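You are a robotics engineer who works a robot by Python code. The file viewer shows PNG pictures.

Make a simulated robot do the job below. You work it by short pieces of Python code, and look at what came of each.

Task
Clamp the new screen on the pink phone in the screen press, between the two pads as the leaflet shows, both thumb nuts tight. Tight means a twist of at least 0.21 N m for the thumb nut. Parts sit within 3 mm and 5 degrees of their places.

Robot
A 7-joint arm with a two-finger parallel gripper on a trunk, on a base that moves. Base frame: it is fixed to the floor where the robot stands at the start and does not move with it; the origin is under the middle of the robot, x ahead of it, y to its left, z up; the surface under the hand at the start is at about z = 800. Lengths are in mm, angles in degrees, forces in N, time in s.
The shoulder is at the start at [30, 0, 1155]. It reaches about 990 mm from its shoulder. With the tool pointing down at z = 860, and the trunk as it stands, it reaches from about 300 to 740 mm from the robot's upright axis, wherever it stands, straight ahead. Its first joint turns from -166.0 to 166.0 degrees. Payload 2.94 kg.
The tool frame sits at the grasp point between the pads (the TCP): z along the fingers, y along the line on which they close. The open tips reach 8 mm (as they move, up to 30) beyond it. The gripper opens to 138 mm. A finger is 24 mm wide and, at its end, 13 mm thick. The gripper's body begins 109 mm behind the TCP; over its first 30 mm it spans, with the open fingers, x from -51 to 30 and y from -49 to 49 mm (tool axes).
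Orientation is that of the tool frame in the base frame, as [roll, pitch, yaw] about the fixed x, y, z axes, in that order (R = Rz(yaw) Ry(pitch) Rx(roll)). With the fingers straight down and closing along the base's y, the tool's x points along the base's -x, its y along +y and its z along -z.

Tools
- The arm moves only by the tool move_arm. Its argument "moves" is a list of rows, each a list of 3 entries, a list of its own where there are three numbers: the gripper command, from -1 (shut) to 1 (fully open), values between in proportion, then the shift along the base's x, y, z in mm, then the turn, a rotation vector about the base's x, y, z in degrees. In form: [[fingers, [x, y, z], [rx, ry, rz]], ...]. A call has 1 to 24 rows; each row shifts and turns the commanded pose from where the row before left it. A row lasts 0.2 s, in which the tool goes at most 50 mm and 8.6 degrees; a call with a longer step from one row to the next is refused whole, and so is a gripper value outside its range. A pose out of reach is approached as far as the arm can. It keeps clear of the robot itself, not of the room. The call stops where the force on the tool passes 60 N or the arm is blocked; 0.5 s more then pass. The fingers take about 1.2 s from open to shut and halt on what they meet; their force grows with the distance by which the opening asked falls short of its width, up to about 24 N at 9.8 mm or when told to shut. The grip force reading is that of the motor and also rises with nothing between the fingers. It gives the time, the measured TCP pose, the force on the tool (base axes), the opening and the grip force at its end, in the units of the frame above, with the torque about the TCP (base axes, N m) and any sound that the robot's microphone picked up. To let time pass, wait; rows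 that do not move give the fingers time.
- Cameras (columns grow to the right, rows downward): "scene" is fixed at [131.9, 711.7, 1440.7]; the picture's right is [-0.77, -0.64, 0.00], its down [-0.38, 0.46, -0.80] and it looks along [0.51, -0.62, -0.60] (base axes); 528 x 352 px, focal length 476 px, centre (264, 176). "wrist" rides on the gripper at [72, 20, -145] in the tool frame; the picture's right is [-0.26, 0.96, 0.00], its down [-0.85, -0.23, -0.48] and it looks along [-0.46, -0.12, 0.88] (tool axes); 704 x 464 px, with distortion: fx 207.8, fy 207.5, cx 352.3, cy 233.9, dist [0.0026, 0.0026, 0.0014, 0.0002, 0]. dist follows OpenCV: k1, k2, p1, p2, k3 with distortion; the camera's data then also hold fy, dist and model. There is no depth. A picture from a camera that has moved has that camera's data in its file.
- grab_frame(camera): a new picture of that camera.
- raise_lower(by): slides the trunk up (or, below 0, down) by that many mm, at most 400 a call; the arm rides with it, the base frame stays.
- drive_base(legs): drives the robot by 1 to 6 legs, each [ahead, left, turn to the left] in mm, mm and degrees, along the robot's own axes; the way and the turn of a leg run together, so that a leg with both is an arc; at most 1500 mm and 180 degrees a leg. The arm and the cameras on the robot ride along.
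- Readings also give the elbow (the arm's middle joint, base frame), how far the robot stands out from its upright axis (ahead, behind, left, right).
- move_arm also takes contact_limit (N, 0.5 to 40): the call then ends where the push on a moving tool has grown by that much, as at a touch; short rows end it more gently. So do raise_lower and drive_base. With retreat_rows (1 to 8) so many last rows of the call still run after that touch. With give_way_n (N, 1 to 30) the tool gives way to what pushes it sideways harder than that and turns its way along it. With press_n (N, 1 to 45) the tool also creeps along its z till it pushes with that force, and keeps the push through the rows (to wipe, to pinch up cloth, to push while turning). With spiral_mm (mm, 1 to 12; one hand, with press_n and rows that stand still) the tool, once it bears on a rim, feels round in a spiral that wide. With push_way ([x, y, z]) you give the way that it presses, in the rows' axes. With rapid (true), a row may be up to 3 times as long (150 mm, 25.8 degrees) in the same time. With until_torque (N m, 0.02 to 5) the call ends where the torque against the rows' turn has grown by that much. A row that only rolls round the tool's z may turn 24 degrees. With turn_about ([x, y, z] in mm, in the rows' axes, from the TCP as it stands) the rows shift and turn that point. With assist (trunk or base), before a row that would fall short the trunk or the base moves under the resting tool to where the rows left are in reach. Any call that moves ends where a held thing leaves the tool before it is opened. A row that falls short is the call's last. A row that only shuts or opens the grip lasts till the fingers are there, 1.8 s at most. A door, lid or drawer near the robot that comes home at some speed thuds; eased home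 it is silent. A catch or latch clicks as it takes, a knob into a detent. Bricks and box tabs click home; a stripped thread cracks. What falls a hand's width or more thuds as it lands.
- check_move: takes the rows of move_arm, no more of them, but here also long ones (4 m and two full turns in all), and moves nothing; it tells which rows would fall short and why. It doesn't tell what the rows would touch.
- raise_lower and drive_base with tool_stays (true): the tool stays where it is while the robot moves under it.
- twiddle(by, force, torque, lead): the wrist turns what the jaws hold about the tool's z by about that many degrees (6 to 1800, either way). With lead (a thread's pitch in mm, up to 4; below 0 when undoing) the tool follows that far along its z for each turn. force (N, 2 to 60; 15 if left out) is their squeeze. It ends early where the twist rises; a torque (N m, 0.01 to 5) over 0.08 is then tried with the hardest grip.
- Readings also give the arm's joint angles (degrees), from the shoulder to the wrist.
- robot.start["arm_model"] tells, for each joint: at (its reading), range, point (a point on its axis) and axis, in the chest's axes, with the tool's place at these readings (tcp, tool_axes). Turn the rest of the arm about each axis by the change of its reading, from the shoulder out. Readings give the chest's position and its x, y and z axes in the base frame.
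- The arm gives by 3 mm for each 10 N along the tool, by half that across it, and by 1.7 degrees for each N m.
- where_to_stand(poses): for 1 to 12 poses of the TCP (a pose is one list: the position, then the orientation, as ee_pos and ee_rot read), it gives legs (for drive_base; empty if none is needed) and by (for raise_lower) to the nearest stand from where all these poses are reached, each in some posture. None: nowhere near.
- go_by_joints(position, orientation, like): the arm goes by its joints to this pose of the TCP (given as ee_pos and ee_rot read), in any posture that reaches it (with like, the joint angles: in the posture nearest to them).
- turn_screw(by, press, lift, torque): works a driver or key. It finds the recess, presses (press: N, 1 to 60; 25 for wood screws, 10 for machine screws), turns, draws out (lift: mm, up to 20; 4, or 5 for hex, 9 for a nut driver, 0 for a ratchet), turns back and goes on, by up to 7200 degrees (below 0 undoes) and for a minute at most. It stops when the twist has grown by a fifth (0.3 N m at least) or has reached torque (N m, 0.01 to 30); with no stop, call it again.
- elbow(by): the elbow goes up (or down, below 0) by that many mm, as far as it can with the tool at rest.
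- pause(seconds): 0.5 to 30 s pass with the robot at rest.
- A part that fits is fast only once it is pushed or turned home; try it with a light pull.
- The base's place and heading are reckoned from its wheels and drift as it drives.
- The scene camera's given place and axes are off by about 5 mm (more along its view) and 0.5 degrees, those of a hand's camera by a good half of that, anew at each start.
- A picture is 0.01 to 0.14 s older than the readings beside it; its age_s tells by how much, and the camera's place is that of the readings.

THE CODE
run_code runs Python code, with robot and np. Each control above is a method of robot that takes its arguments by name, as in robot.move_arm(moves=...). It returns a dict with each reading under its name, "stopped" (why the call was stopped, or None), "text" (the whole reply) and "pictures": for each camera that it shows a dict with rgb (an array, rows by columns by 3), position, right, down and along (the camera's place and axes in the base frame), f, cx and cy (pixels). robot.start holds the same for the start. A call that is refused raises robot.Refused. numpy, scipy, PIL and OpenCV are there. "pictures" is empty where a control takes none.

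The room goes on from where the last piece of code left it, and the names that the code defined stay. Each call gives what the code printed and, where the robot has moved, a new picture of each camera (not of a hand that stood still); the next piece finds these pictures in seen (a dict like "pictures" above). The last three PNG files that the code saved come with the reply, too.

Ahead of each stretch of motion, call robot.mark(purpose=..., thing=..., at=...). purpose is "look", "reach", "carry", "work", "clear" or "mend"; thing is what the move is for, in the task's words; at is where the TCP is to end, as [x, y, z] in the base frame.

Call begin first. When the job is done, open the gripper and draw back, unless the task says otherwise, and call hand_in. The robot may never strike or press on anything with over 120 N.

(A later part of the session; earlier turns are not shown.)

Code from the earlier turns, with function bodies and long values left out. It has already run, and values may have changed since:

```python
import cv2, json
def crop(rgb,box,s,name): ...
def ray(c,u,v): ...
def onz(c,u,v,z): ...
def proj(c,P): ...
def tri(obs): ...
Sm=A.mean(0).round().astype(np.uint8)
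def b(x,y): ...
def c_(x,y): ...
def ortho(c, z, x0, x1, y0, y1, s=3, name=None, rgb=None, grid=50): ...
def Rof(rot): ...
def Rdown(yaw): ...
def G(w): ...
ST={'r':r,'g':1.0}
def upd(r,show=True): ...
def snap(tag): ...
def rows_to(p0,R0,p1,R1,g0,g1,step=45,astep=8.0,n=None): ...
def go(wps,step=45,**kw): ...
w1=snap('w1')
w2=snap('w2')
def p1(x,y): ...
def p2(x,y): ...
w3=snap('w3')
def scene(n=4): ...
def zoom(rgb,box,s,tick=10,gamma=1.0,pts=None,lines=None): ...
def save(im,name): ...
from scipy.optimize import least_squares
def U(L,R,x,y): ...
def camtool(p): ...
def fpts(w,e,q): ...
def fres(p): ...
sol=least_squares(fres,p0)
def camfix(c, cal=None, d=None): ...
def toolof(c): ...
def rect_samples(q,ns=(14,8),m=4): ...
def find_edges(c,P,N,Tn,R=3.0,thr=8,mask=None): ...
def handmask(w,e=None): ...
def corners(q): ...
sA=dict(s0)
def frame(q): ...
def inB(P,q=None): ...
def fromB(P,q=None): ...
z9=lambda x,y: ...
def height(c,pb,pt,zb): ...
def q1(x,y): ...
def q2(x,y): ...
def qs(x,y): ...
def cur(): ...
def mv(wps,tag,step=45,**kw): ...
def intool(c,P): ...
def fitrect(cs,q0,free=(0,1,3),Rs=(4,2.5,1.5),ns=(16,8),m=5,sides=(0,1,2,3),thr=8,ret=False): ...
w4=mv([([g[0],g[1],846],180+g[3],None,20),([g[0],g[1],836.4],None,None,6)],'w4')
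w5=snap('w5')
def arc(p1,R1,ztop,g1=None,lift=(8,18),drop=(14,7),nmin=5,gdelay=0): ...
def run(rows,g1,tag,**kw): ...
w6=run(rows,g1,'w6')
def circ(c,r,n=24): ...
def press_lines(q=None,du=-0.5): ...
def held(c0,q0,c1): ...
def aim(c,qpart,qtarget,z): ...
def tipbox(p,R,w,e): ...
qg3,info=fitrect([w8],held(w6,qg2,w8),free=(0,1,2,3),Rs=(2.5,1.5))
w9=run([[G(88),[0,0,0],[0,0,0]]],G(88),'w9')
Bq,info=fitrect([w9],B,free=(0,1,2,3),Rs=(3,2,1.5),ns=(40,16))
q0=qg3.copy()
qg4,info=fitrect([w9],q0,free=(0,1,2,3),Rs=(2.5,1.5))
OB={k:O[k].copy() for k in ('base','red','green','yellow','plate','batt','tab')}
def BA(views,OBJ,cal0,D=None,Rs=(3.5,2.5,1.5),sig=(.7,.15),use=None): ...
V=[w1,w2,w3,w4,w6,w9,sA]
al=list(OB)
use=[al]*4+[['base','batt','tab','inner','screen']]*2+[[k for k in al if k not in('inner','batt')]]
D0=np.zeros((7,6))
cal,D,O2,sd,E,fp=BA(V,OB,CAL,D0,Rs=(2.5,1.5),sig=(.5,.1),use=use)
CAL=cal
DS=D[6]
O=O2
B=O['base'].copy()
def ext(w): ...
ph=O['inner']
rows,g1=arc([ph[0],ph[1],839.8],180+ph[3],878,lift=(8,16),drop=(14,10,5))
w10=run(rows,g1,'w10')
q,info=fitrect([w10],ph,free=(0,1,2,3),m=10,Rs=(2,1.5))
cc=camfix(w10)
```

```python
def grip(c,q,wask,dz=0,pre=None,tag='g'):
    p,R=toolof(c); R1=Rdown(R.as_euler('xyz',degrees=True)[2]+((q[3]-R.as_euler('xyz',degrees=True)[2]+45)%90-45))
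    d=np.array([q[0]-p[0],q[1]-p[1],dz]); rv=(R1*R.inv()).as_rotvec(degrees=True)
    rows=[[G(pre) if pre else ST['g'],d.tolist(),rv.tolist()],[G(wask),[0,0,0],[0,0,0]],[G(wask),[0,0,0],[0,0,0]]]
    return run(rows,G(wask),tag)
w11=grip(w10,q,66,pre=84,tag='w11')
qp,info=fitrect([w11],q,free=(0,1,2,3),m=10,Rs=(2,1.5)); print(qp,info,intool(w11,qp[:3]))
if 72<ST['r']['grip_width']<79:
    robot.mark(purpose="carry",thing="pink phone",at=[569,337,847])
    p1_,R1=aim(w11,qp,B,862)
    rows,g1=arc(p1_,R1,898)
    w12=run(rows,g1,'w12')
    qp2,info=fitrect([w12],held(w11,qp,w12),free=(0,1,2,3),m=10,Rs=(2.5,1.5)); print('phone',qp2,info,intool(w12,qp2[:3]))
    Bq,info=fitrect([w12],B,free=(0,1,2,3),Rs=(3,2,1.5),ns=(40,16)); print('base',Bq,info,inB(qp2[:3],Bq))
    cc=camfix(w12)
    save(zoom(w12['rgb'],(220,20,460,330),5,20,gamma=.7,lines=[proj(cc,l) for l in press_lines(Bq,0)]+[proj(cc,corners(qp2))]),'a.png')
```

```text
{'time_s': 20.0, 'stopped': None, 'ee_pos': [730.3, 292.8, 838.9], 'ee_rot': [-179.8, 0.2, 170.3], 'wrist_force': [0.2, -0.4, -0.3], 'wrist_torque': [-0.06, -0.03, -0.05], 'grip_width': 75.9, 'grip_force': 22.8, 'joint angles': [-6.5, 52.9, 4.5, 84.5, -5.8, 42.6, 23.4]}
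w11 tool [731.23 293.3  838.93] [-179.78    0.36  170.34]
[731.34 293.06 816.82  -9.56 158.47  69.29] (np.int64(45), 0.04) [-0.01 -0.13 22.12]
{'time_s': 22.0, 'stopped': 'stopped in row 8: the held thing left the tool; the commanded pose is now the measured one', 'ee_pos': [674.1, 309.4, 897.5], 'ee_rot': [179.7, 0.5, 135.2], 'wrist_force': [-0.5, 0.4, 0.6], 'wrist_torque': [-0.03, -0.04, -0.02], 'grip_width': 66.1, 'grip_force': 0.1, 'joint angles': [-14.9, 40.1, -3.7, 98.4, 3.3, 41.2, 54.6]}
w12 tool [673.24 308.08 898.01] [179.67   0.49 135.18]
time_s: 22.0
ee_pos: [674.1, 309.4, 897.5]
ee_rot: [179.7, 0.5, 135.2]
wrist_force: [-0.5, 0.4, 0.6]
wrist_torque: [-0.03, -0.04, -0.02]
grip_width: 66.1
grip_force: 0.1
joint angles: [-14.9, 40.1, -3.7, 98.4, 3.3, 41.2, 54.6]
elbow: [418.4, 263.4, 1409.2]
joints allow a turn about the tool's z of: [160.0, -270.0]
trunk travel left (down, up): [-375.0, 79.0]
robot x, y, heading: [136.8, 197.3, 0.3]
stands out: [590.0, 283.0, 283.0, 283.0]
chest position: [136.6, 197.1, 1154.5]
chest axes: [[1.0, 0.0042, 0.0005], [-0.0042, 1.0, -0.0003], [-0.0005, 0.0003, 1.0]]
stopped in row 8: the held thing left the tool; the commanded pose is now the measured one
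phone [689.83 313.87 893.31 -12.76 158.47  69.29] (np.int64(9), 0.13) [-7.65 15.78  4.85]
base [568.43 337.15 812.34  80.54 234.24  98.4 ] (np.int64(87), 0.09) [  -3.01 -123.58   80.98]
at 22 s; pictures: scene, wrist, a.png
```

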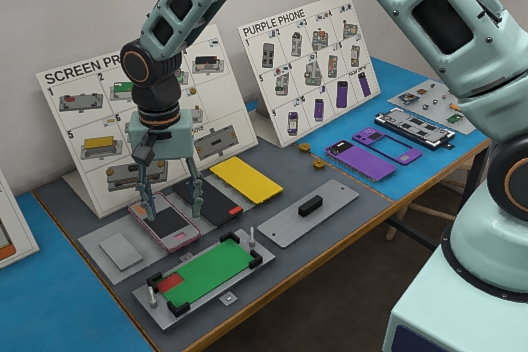

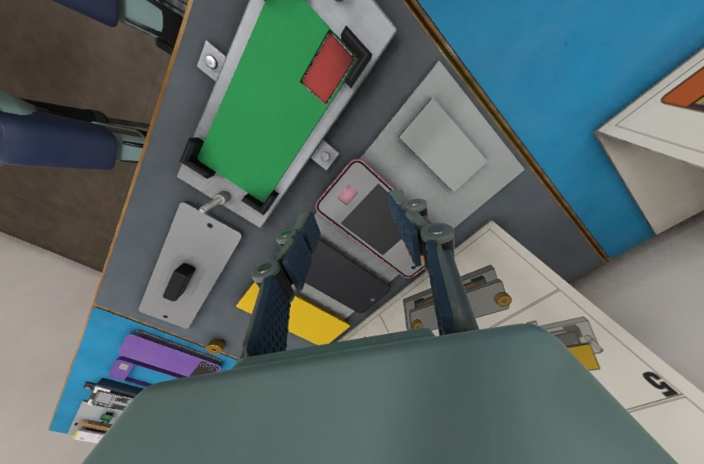

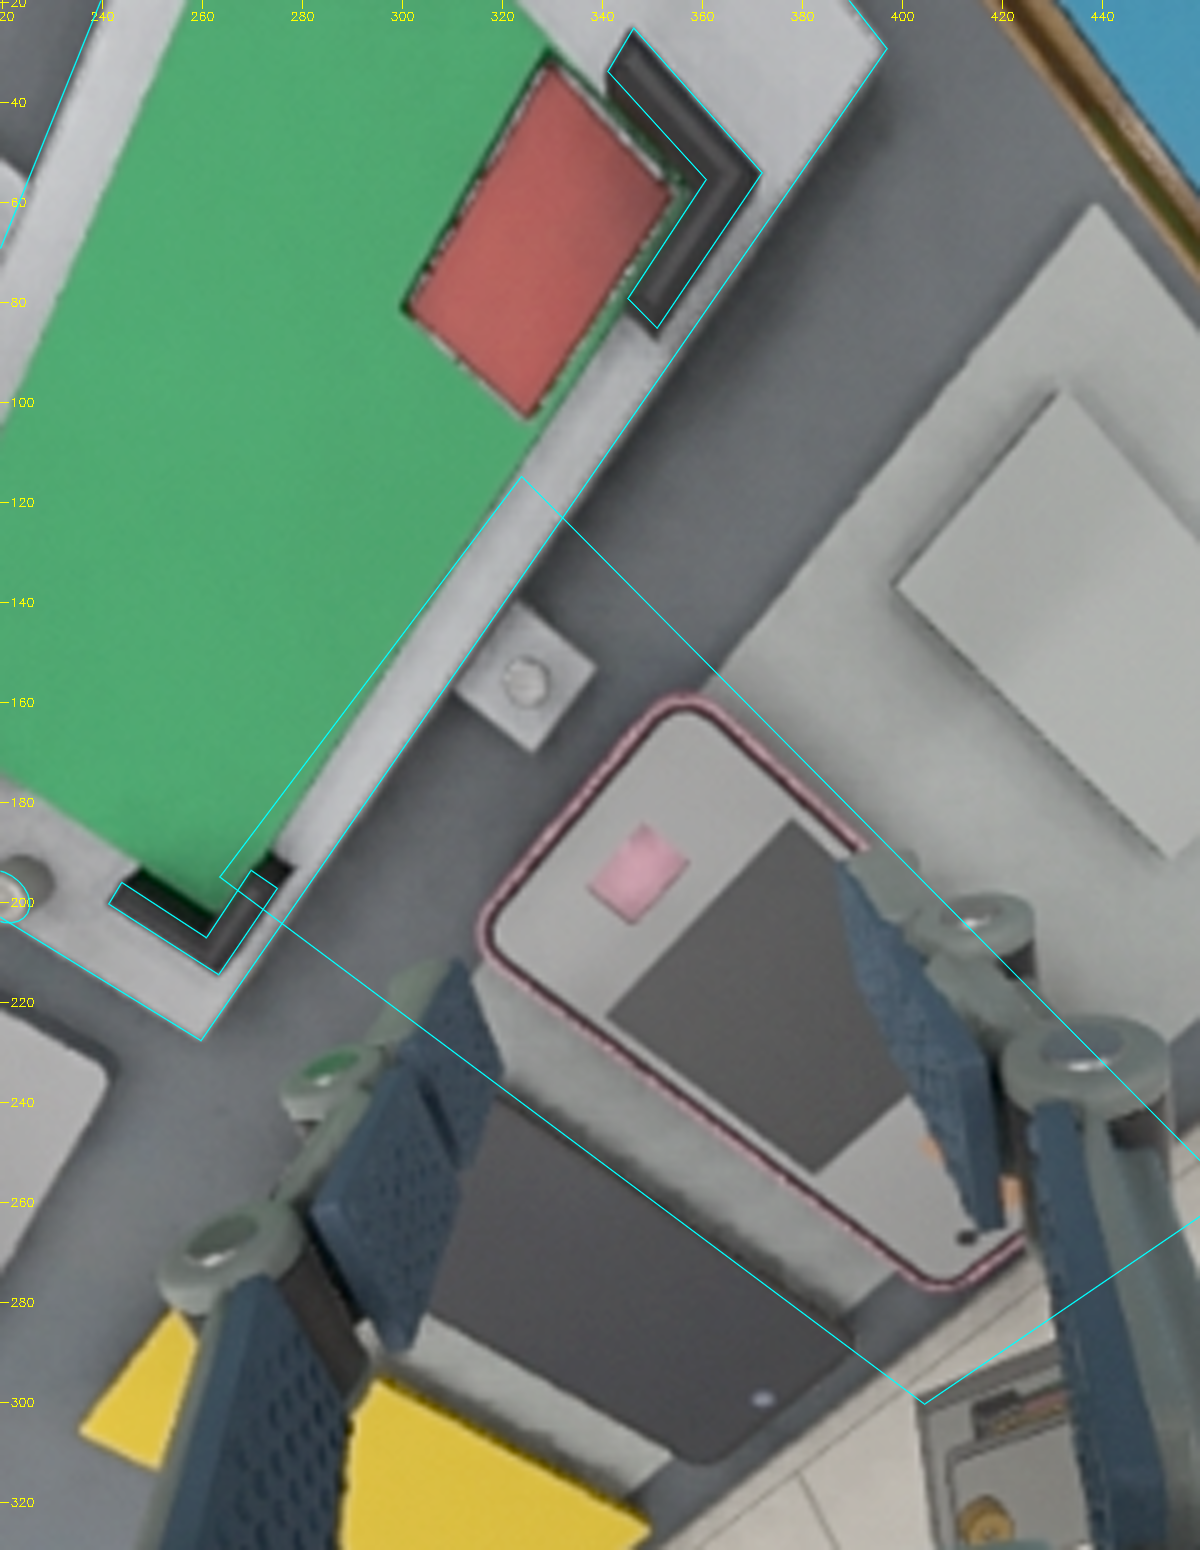

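```python
qn,info=fitrect([w12],O['inner'],free=(0,1,2,3),m=10,Rs=(4,2.5,1.5)); print('phone now',qn,info,inB(qn[:3],Bq),'before',inB(O['inner'][:3]))
s12=scene(6)
d=np.abs(s12['rgb'].astype(int)-Sm).sum(2)
save(np.hstack([zoom(Sm,(120,185,210,260),9,10,gamma=.7),zoom(s12['rgb'],(120,185,210,260),9,10,gamma=.7)]),'a.png')
save(np.vstack([np.hstack([zoom(c['rgb'],(240,195,335,285),8,10,gamma=.6),zoom(c['rgb'],(375,170,470,260),8,10,gamma=.6)]) for c in (w11,w5)]),'b.png')
save(zoom(w9['rgb'],(205,170,285,260),14,10,gamma=.6,lines=[proj(camfix(w9,CAL,D[5]),corners(O['inner']+[0,0,-d,0,6.6,6.6])) for d in (0,7)]),'c.png')
```

```text
phone now [729.64 293.74 817.26 -10.92 158.47  69.29] (np.int64(28), 0.02) [ -16.31 -166.15    4.92] before [ -18.1  -166.67    4.65]
at 22 s; pictures: a.png, b.png, c.png
```

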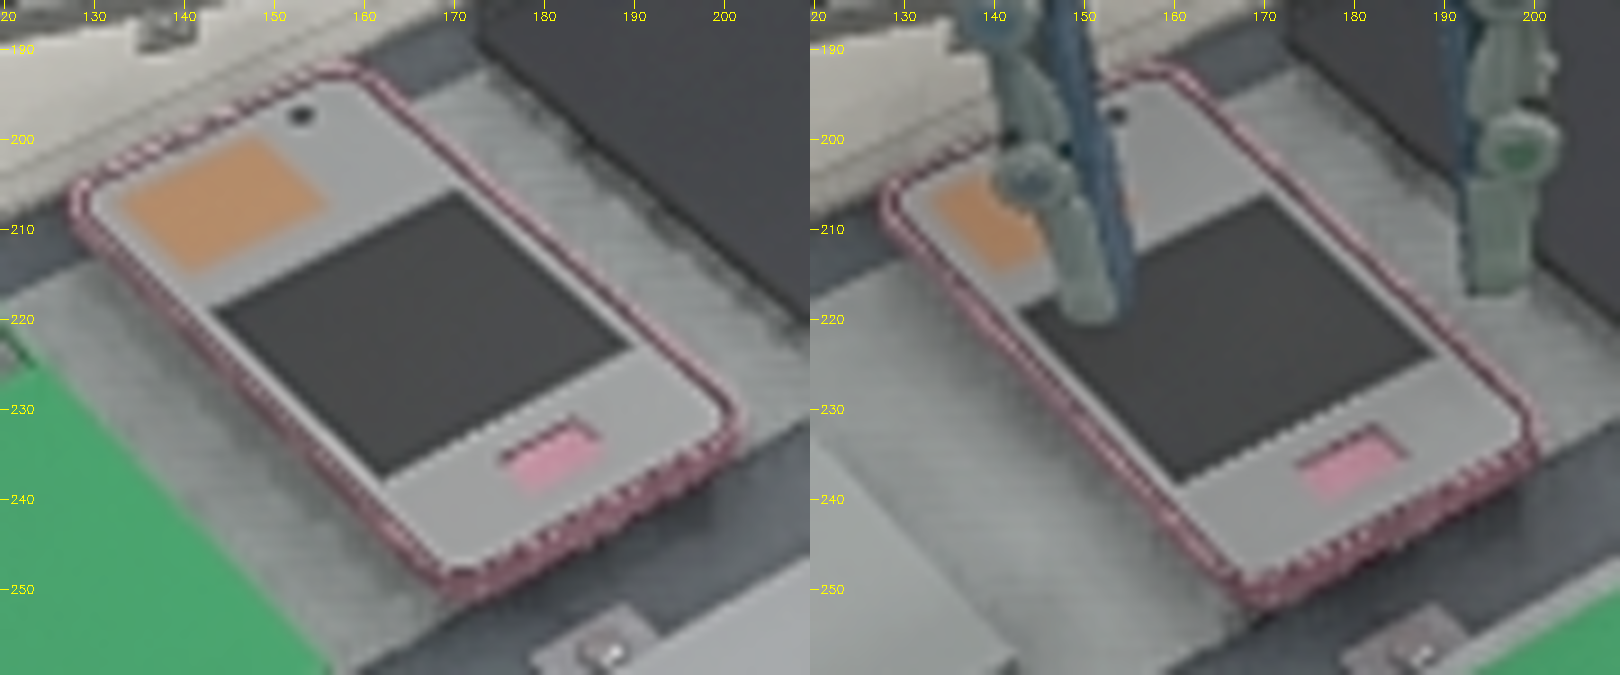

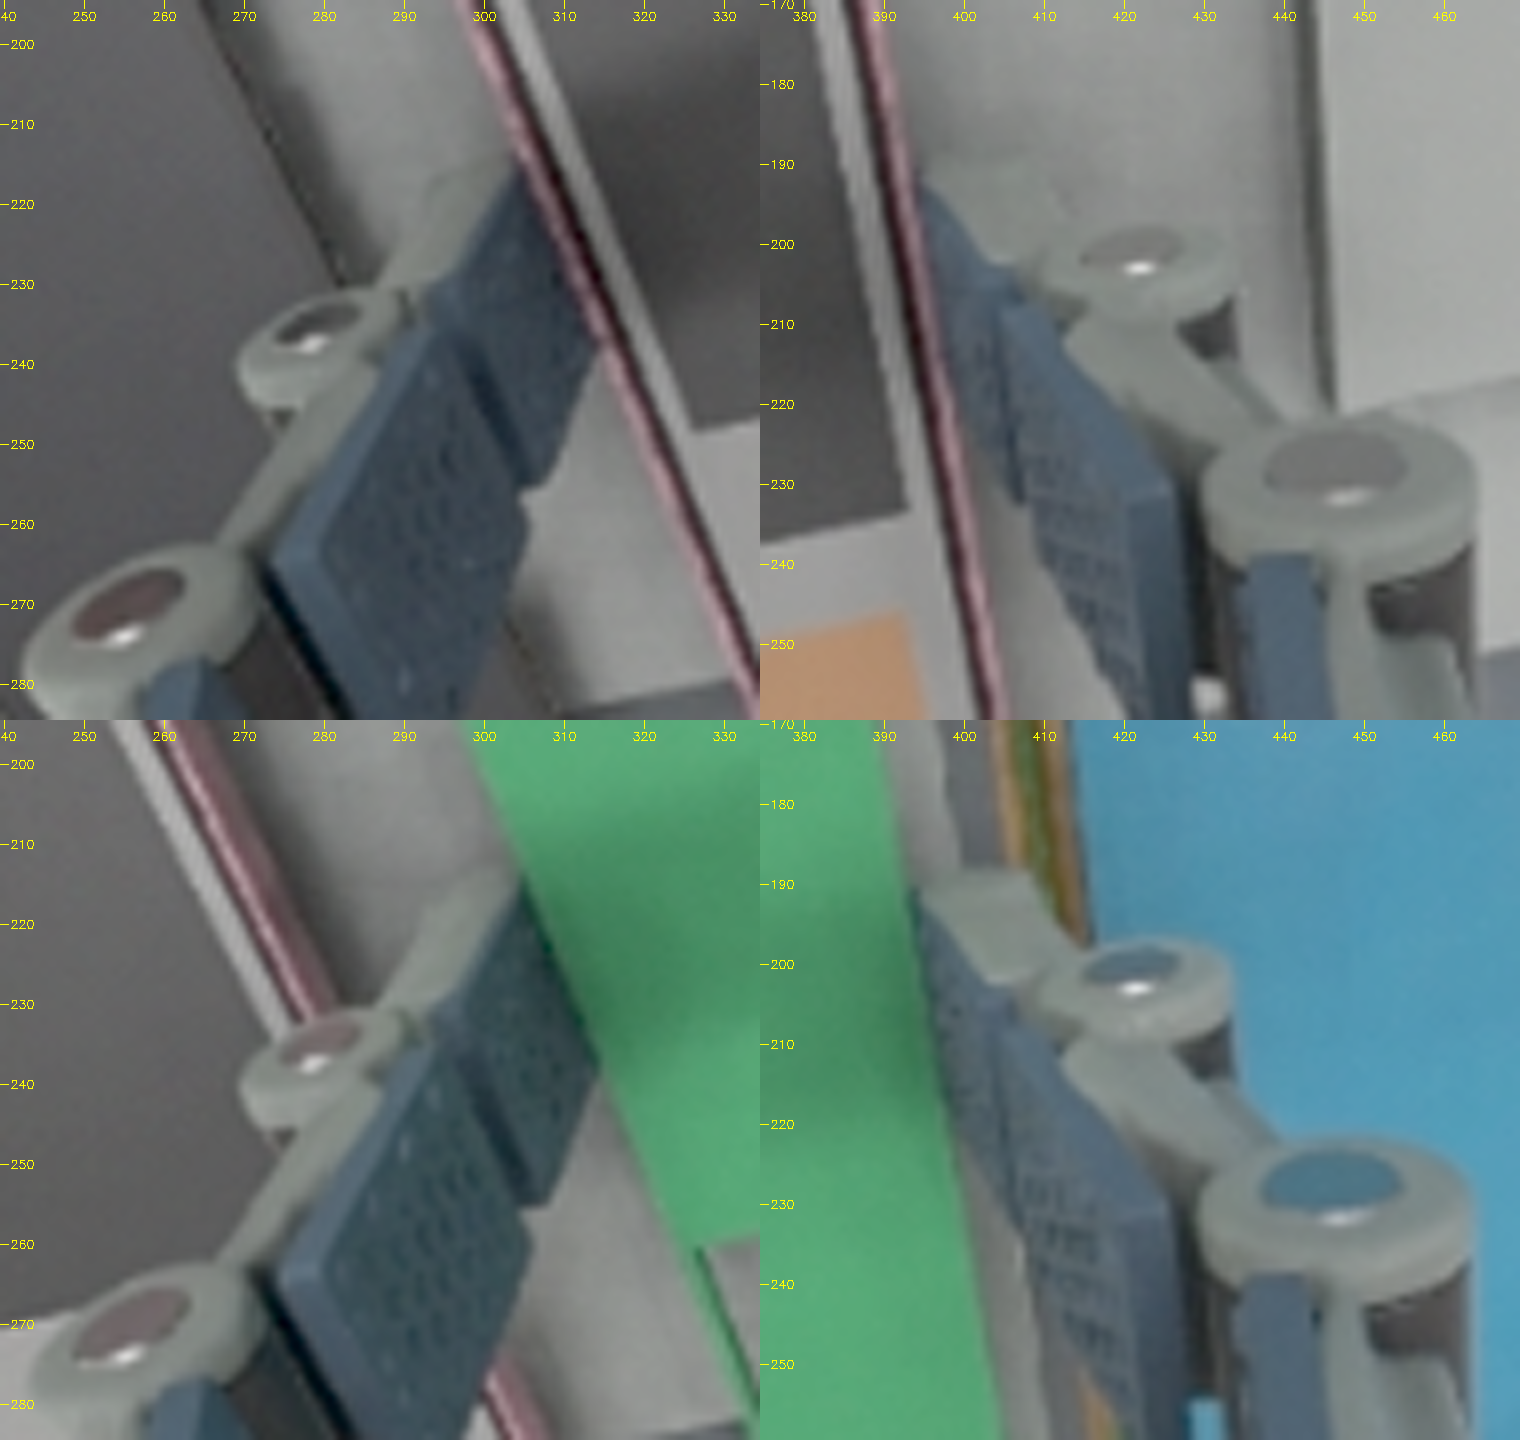

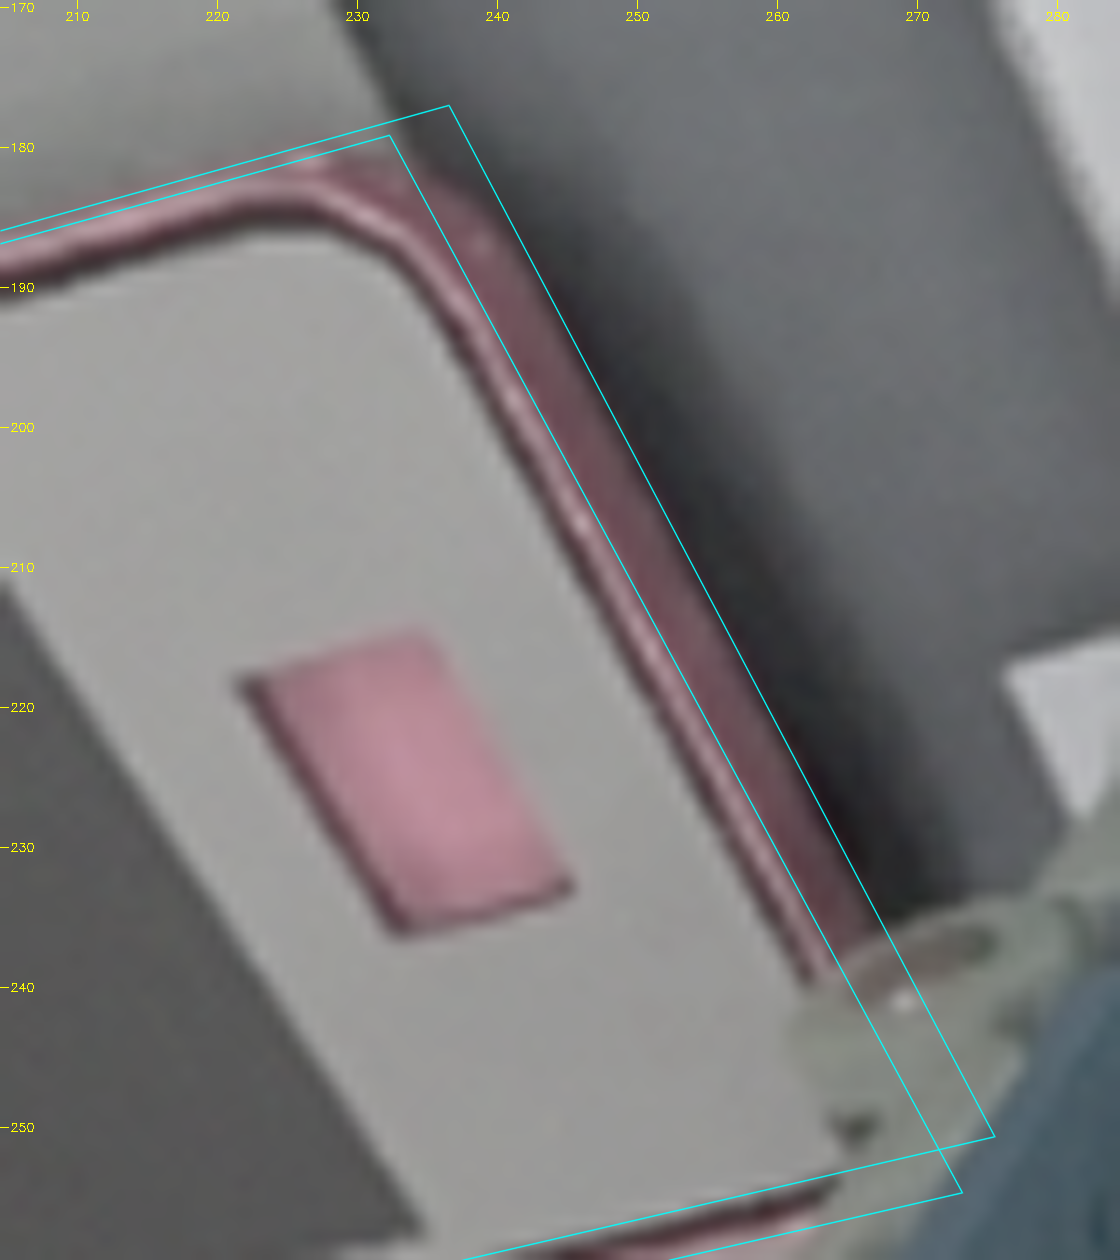

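```python
ct=camtool(CAL)
def plane_view(rgb,fn,a0,a1,b0,b1,s=12,gamma=.6):
    A,Bb=np.meshgrid(a0+(np.arange(int((a1-a0)*s))+.5)/s,b0+(np.arange(int((b1-b0)*s))+.5)/s)
    uv=proj(ct,fn(A.ravel(),Bb.ravel())).reshape(*A.shape,2).astype(np.float32)
    im=cv2.remap(rgb,uv[...,0],uv[...,1],cv2.INTER_CUBIC); im=((im/255.)**gamma*255).astype(np.uint8)
    for b in range(int(np.ceil(b0/5)*5),int(b1),5):
        r=int((b-b0)*s); cv2.line(im,(0,r),(12,r),(255,255,0),1); cv2.putText(im,str(b),(14,r+4),0,.45,(255,255,0),1)
    for a in range(int(np.ceil(a0/5)*5),int(a1),5):
        q=int((a-a0)*s); cv2.line(im,(q,0),(q,12),(255,255,0),1); cv2.putText(im,str(a),(q-8,24),0,.45,(255,255,0),1)
    return im
def avgw(n=6):
    return np.mean([robot.grab_frame(camera='wrist')['pictures']['wrist']['rgb'] for i in range(n)],0).round().astype(np.uint8)
W12=avgw()
ims=[];im2=[]
for rgb,w in ((w1['rgb'],138),(w3['rgb'],89.5),(w5['rgb'],75.9),(W12,66.1)):
    ims.append(plane_view(rgb,lambda a,b:np.c_[12+0*a,w/2+a,b],-7,28,-25,40))
    im2.append(plane_view(rgb,lambda a,b:np.c_[a,-w/2+0*a,b],-17,18,-25,40))
save(np.hstack(ims),'a.png'); save(np.hstack(im2),'b.png')
```

```text
at 22 s; pictures: a.png, b.png
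```

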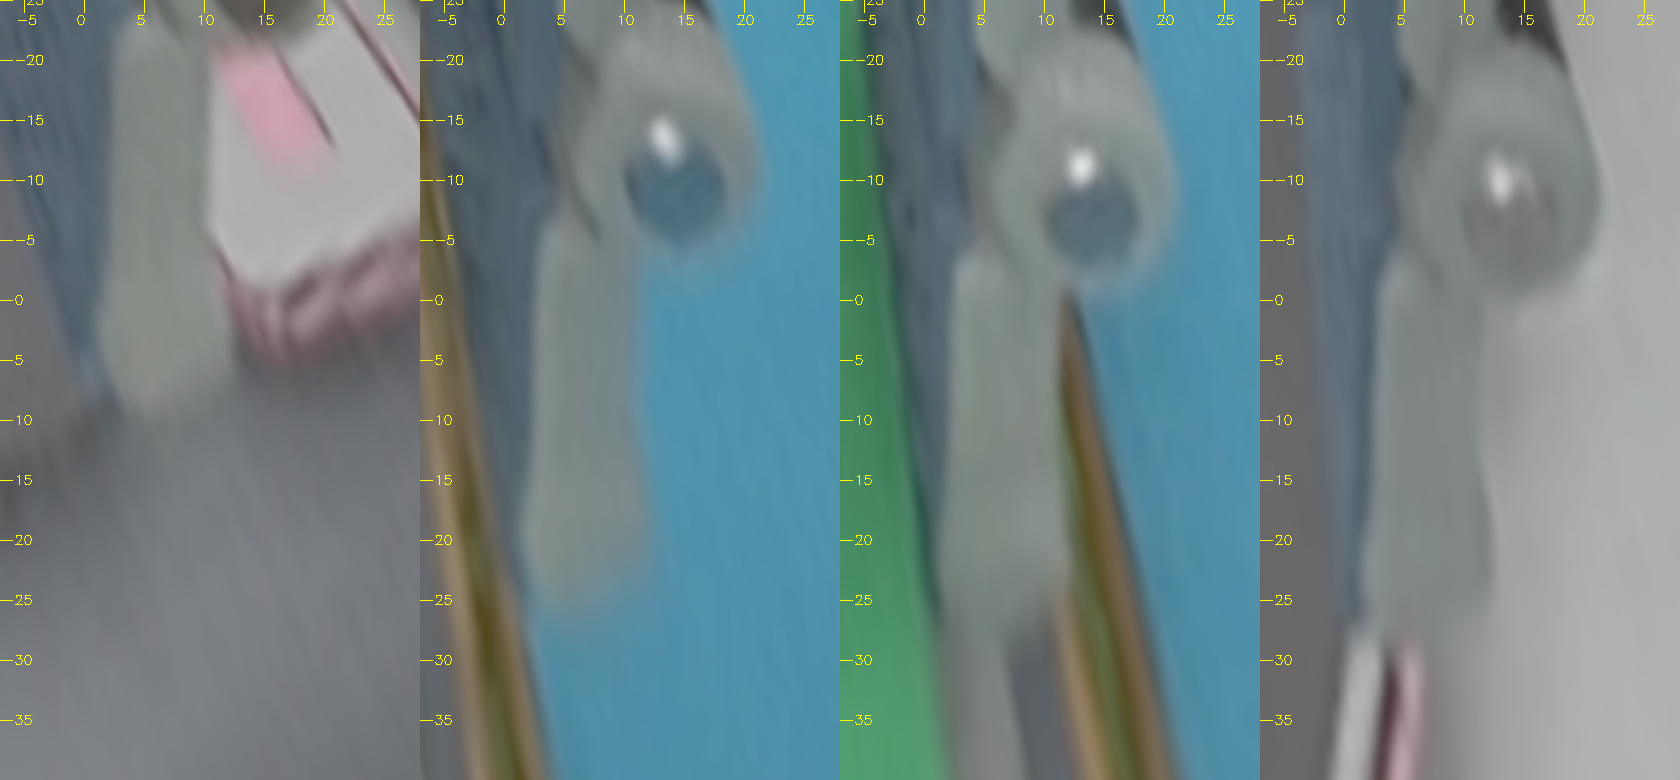

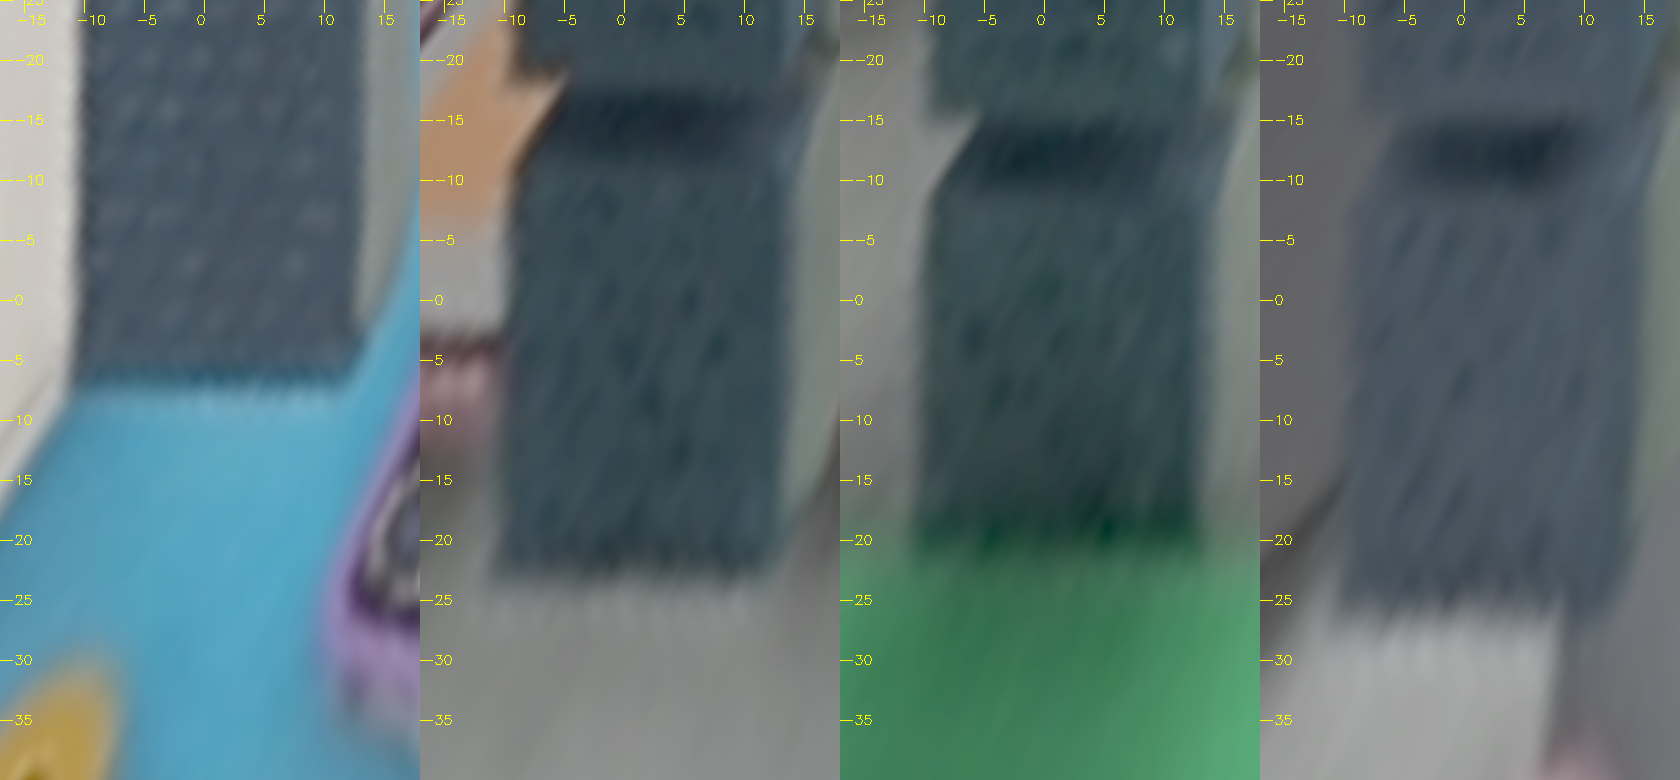

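```python
def aim(c,qpart,qtarget,z):
    p,R=toolof(c); t=R.inv().apply(qpart[:3]-p)
    yaw=R.as_euler('xyz',degrees=True)[2]+((qtarget[3]-qpart[3]+180)%360-180)
    R1=Rdown(yaw); p1=np.array([qtarget[0],qtarget[1],0.])-R1.apply(t); p1[2]=z
    return p1,R1
ph=qn.copy(); ph[:2]+=B[:2]-Bq[:2]; ph[3]+=B[3]-Bq[3]; print(ph)
robot.mark(purpose="mend",thing="pink phone",at=[731,294,835])
p,R=cur()
rows=rows_to(p,R,[ph[0],ph[1],866],Rdown(180+ph[3]),ST['g'],G(88),n=5)
for r_ in rows[1:]: r_[0]=G(88)
rows+=[[G(88),[0,0,-h],[0,0,0]] for h in (15,11,5.4)]
w13=run(rows,G(88),'w13')
q,info=fitrect([w13],ph,free=(0,1,2,3),m=10,Rs=(3,2,1.5)); print(q,info,intool(w13,q[:3]))
```

```text
[730.74 294.16 817.26 -10.82 158.47  69.29]
{'time_s': 23.9, 'stopped': None, 'ee_pos': [732.4, 293.7, 833.2], 'ee_rot': [-179.9, 0.0, 169.3], 'wrist_force': [-1.1, -0.4, 0.0], 'wrist_torque': [0.0, 0.02, -0.02], 'grip_width': 88.4, 'grip_force': 0.0, 'joint angles': [-6.8, 53.6, 4.1, 84.0, -5.0, 42.6, 23.9]}
w13 tool [732.2  293.87 835.43] [-179.94    0.01  169.26]
[731.81 293.65 817.94 -10.97 158.47  69.29] (np.int64(48), 0.06) [ 0.34 -0.28 17.49]
at 24 s; pictures: scene, wrist
```

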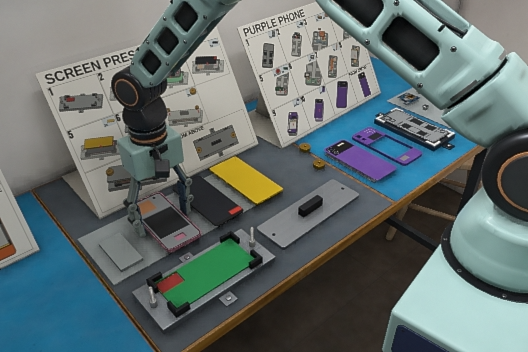

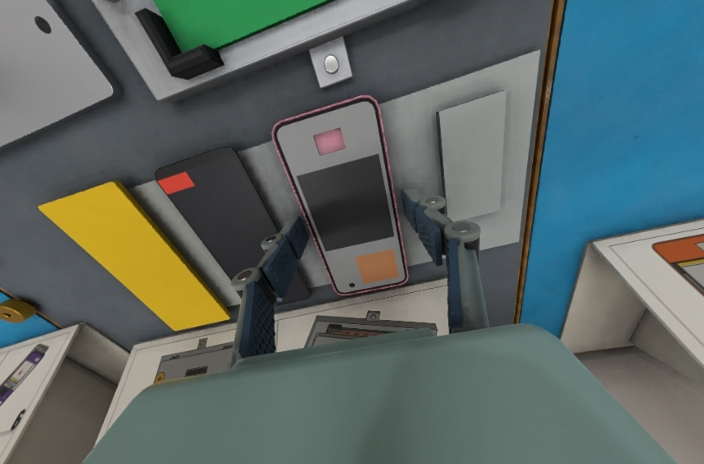

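```python
w14=run([[G(67),[0,0,0],[0,0,0]],[G(67),[0,0,0],[0,0,0]]],G(67),'w14')
qp,info=fitrect([w14],q,free=(0,1,2,3),m=10,Rs=(2,1.5)); print(qp,info,intool(w14,qp[:3]))
robot.mark(purpose="carry",thing="pink phone",at=[569,337,842])
w15=run([[ST['g'],[0,0,3],[0,0,0]],[ST['g'],[0,0,4],[0,0,0]]],ST['g'],'w15')
qp2,info=fitrect([w15],held(w14,qp,w15),free=(0,1,2,3),m=10,Rs=(3,2,1.5)); print(qp2,info,intool(w15,qp2[:3]))
save(np.hstack([zoom(c['rgb'],(250,80,440,310),4,20) for c in (w14,w15)]),'a.png')
```

```text
{'time_s': 24.9, 'stopped': None, 'ee_pos': [732.5, 293.6, 833.2], 'ee_rot': [180.0, 0.0, 169.3], 'wrist_force': [0.9, 0.0, -0.8], 'wrist_torque': [0.04, 0.01, 0.01], 'grip_width': 76.0, 'grip_force': 19.4, 'joint angles': [-6.7, 53.6, 4.1, 84.0, -5.0, 42.6, 23.8]}
w14 tool [732.38 293.79 835.34] [-179.99    0.03  169.26]
[731.71 293.76 817.88 -10.94 158.47  69.29] (np.int64(45), 0.06) [ 0.66 -0.15 17.46]
{'time_s': 25.7, 'stopped': None, 'ee_pos': [731.6, 294.0, 841.0], 'ee_rot': [-179.9, 0.0, 169.3], 'wrist_force': [-0.2, 0.0, -1.4], 'wrist_torque': [-0.01, -0.01, 0.0], 'grip_width': 76.0, 'grip_force': 19.8, 'joint angles': [-6.7, 52.8, 4.1, 84.1, -5.0, 43.2, 23.8]}
w15 tool [731.92 294.11 841.03] [-179.95    0.01  169.26]
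[731.24 294.06 823.58 -10.94 158.47  69.29] (np.int64(45), 0.07) [ 0.66 -0.15 17.45]
at 26 s; pictures: scene, wrist, a.png
```

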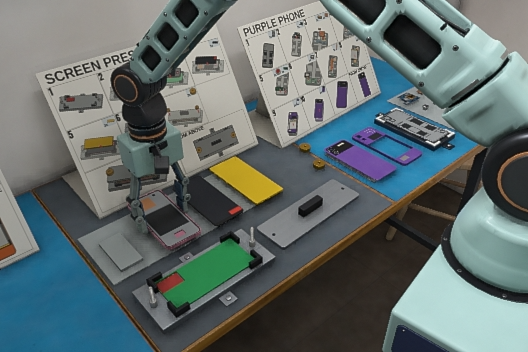

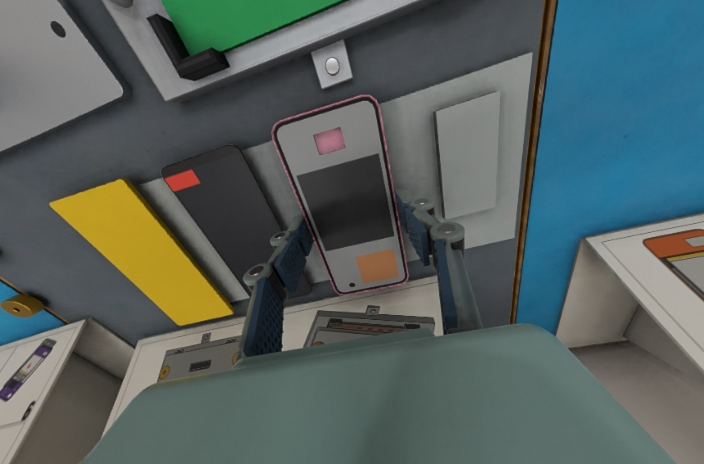

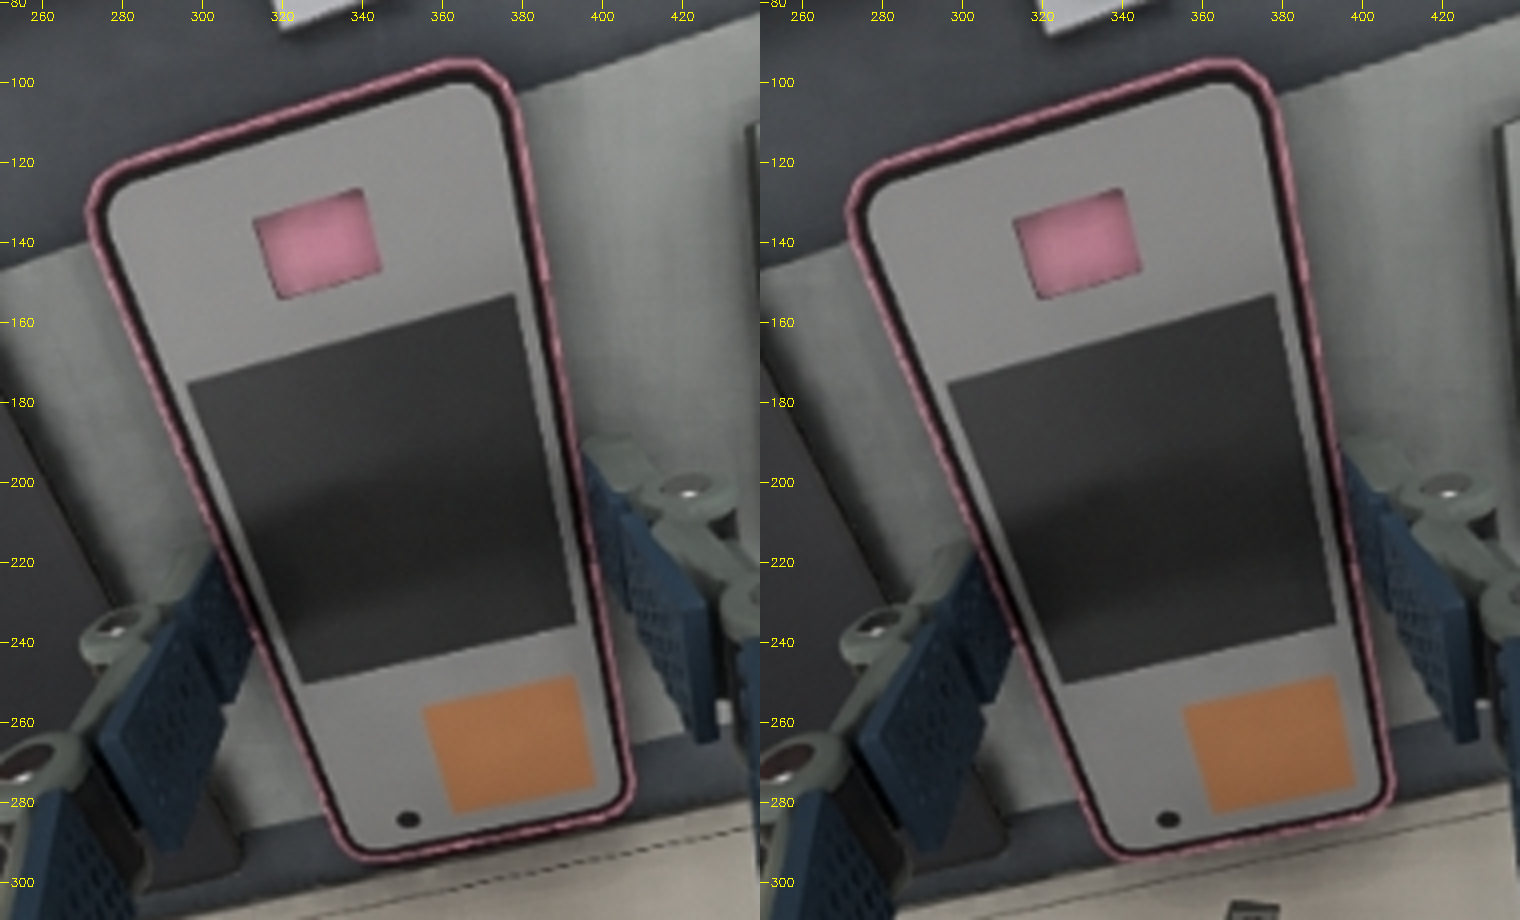

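```python
p1_,R1=aim(w15,qp2,B,857); print(p1_,R1.as_euler('xyz',degrees=True))
rows,g1=arc(p1_,R1,893,lift=(8,15))
print(np.sum([r_[2] for r_ in rows],0))
w16=run(rows,g1,'w16')
qp3,info=fitrect([w16],held(w15,qp2,w16),free=(0,1,2,3),m=10,Rs=(2.5,1.5)); print('phone',qp3,info,intool(w16,qp3[:3]))
Bq,info=fitrect([w16],B,free=(0,1,2,3),Rs=(3,2,1.5),ns=(40,16)); print('base',Bq,info,inB(qp3[:3],Bq))
cc=camfix(w16)
save(zoom(w16['rgb'],(220,20,460,330),5,20,gamma=.7,lines=[proj(cc,l) for l in press_lines(Bq,0)]+[proj(cc,corners(qp3))]),'a.png')
```

```text
[569.49 338.25 857.  ] [-180.      0.    -99.16]
[ 0.04  0.04 91.58]
{'time_s': 29.1, 'stopped': None, 'ee_pos': [568.6, 339.6, 857.2], 'ee_rot': [179.7, -0.1, -99.3], 'wrist_force': [0.7, 0.2, -1.5], 'wrist_torque': [-0.01, 0.01, 0.0], 'grip_width': 76.0, 'grip_force': 19.8, 'joint angles': [0.1, 38.1, 22.8, 117.7, -28.8, 29.7, -36.7]}
w16 tool [568.53 339.2  857.4 ] [179.77  -0.09 -99.27]
phone [568.46 338.49 839.84  80.54 158.47  69.29] (np.int64(45), 0.06) [ 0.68 -0.12 17.56]
base [569.12 338.39 812.39  80.76 234.24  98.4 ] (np.int64(84), 0.12) [-0.01  0.67 27.45]
at 29 s; pictures: scene, wrist, a.png
```

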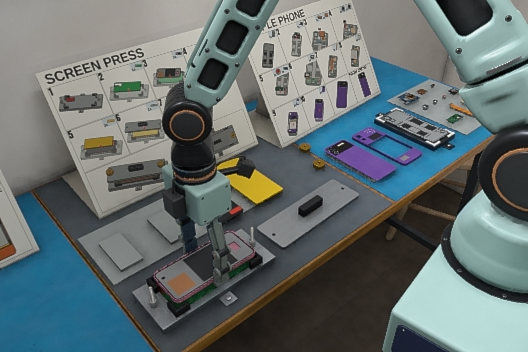

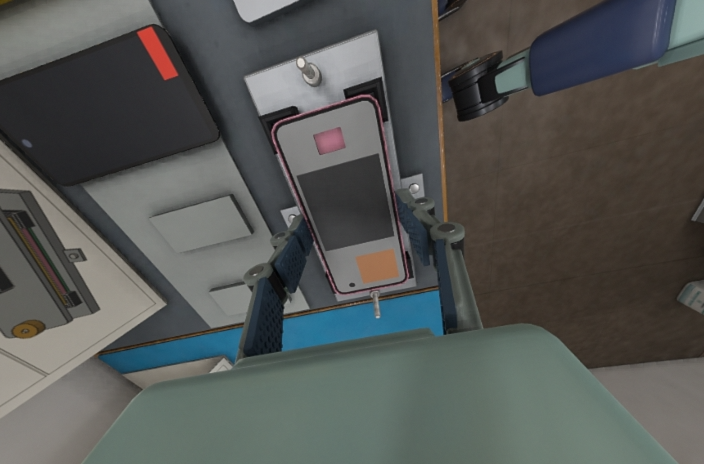

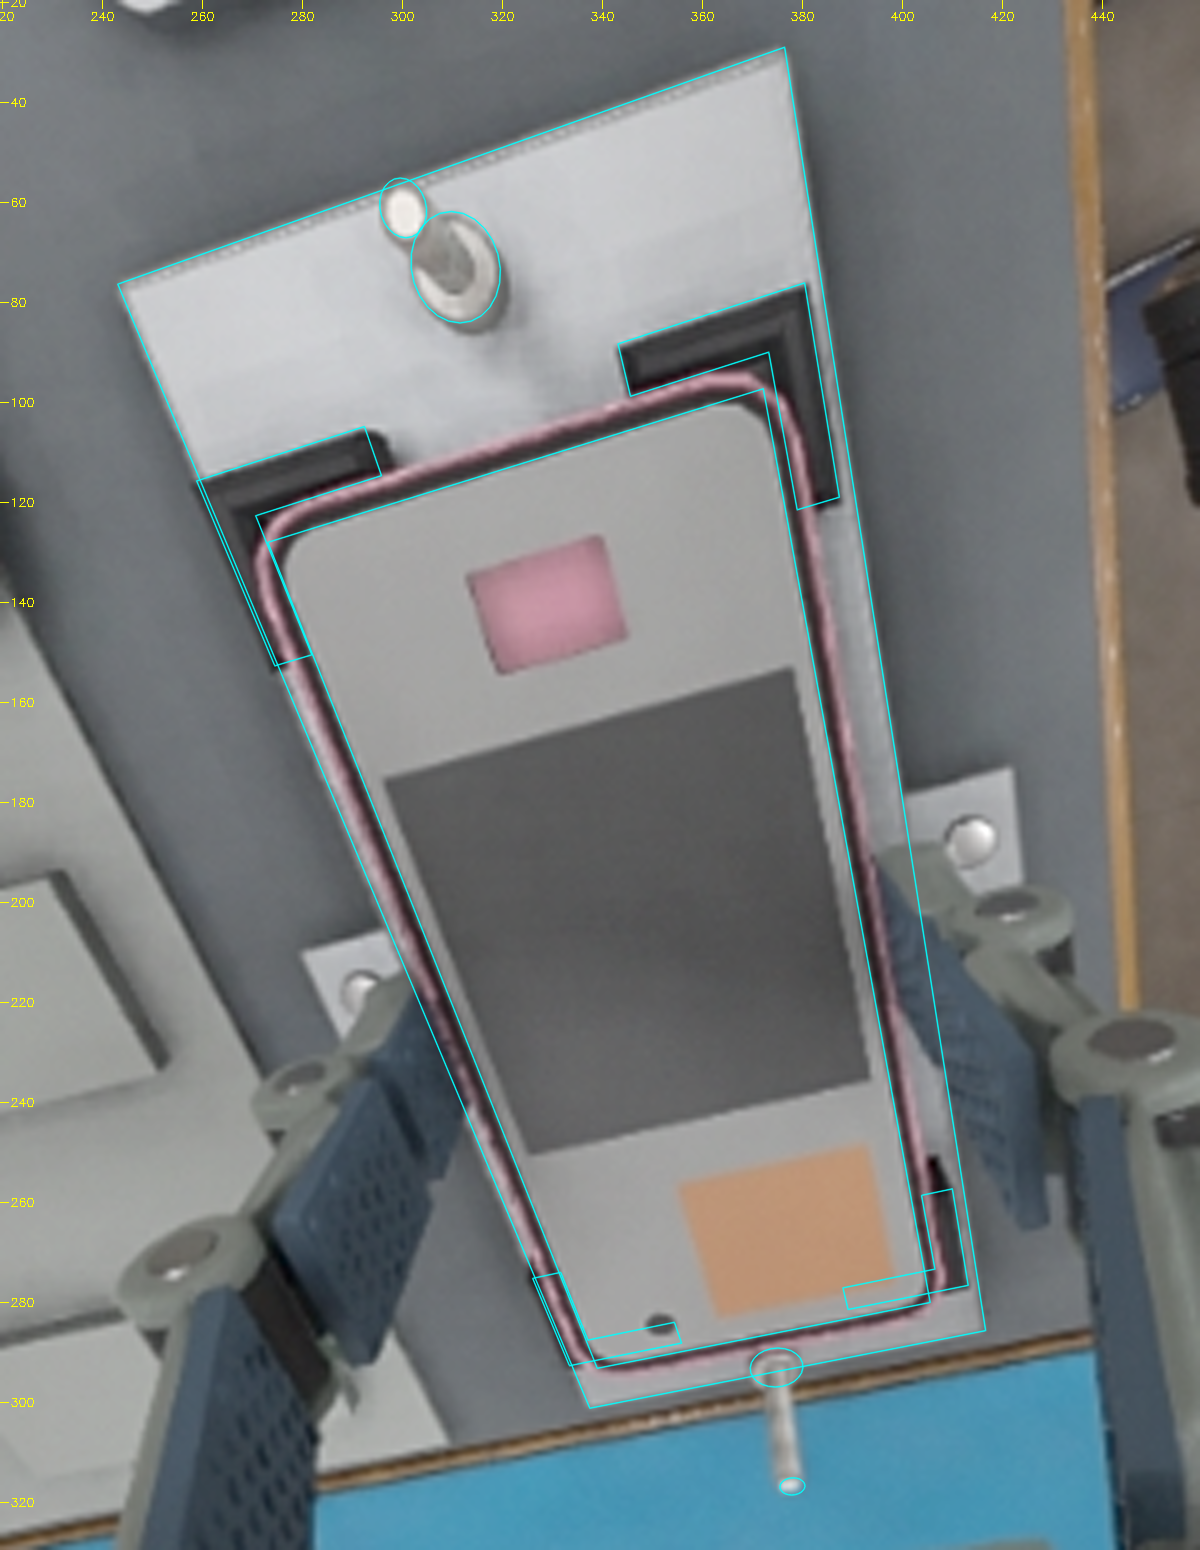

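```python
T=Bq.copy(); T[:3]=fromB([0,-0.2,0],Bq)
p1_,R1=aim(w16,qp3,T,854.5); p2_=p1_.copy(); p2_[2]=839.5
w17=mv([(p1_,R1,None,5),(p2_,R1,None,4)],'w17',contact_limit=5)
qp4,info=fitrect([w17],held(w16,qp3,w17),free=(0,1,2,3),m=10,Rs=(2.5,1.5)); print('phone',qp4,info,intool(w17,qp4[:3]))
Bq,info=fitrect([w17],B,free=(0,1,2,3),Rs=(3,2,1.5),ns=(40,16)); print('base',Bq,info,inB(qp4[:3],Bq))
save(zoom(w17['rgb'],(220,20,460,330),5,20,gamma=.7),'a.png')
s=scene(); save(zoom(s['rgb'],(125,215,285,335),9,10,gamma=.7),'b.png')
```

```text
{'time_s': 30.7, 'stopped': "stopped in row 5: the force on the tool changed by as much as was asked; the commanded pose now lies on the row's line, as far along as the tool got", 'ee_pos': [569.9, 339.9, 845.2], 'ee_rot': [-179.8, 0.2, -98.9], 'wrist_force': [0.0, -1.3, -0.6], 'wrist_torque': [-0.02, -0.05, -0.06], 'grip_width': 76.0, 'grip_force': 19.7, 'joint angles': [-1.0, 39.6, 21.4, 117.8, -30.1, 27.6, -36.0]}
w17 tool [569.02 338.61 844.59] [-179.82    0.1   -98.93]
time_s: 30.7
ee_pos: [569.9, 339.9, 845.2]
ee_rot: [-179.8, 0.2, -98.9]
wrist_force: [0.0, -1.3, -0.6]
wrist_torque: [-0.02, -0.05, -0.06]
grip_width: 76.0
grip_force: 19.7
joint angles: [-1.0, 39.6, 21.4, 117.8, -30.1, 27.6, -36.0]
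elbow: [421.9, 216.2, 1411.6]
joints allow a turn about the tool's z of: [290.0, -170.0]
trunk travel left (down, up): [-375.0, 79.0]
robot x, y, heading: [136.7, 197.4, 0.3]
stands out: [492.0, 283.0, 283.0, 283.0]
chest position: [138.8, 198.9, 1153.9]
chest axes: [[1.0, 0.0042, 0.0], [-0.0042, 1.0, 0.0], [0.0, 0.0, 1.0]]
stopped in row 5: the force on the tool changed by as much as was asked; the commanded pose now lies on the row's line, as far along as the tool got
phone [569.13 337.95 827.14  80.86 158.47  69.29] (np.int64(44), 0.06) [ 0.66 -0.16 17.46]
base [568.94 338.31 812.02  80.68 234.24  98.4 ] (np.int64(77), 0.11) [-0.32 -0.25 15.12]
at 31 s; pictures: scene, wrist, a.png, b.png
```

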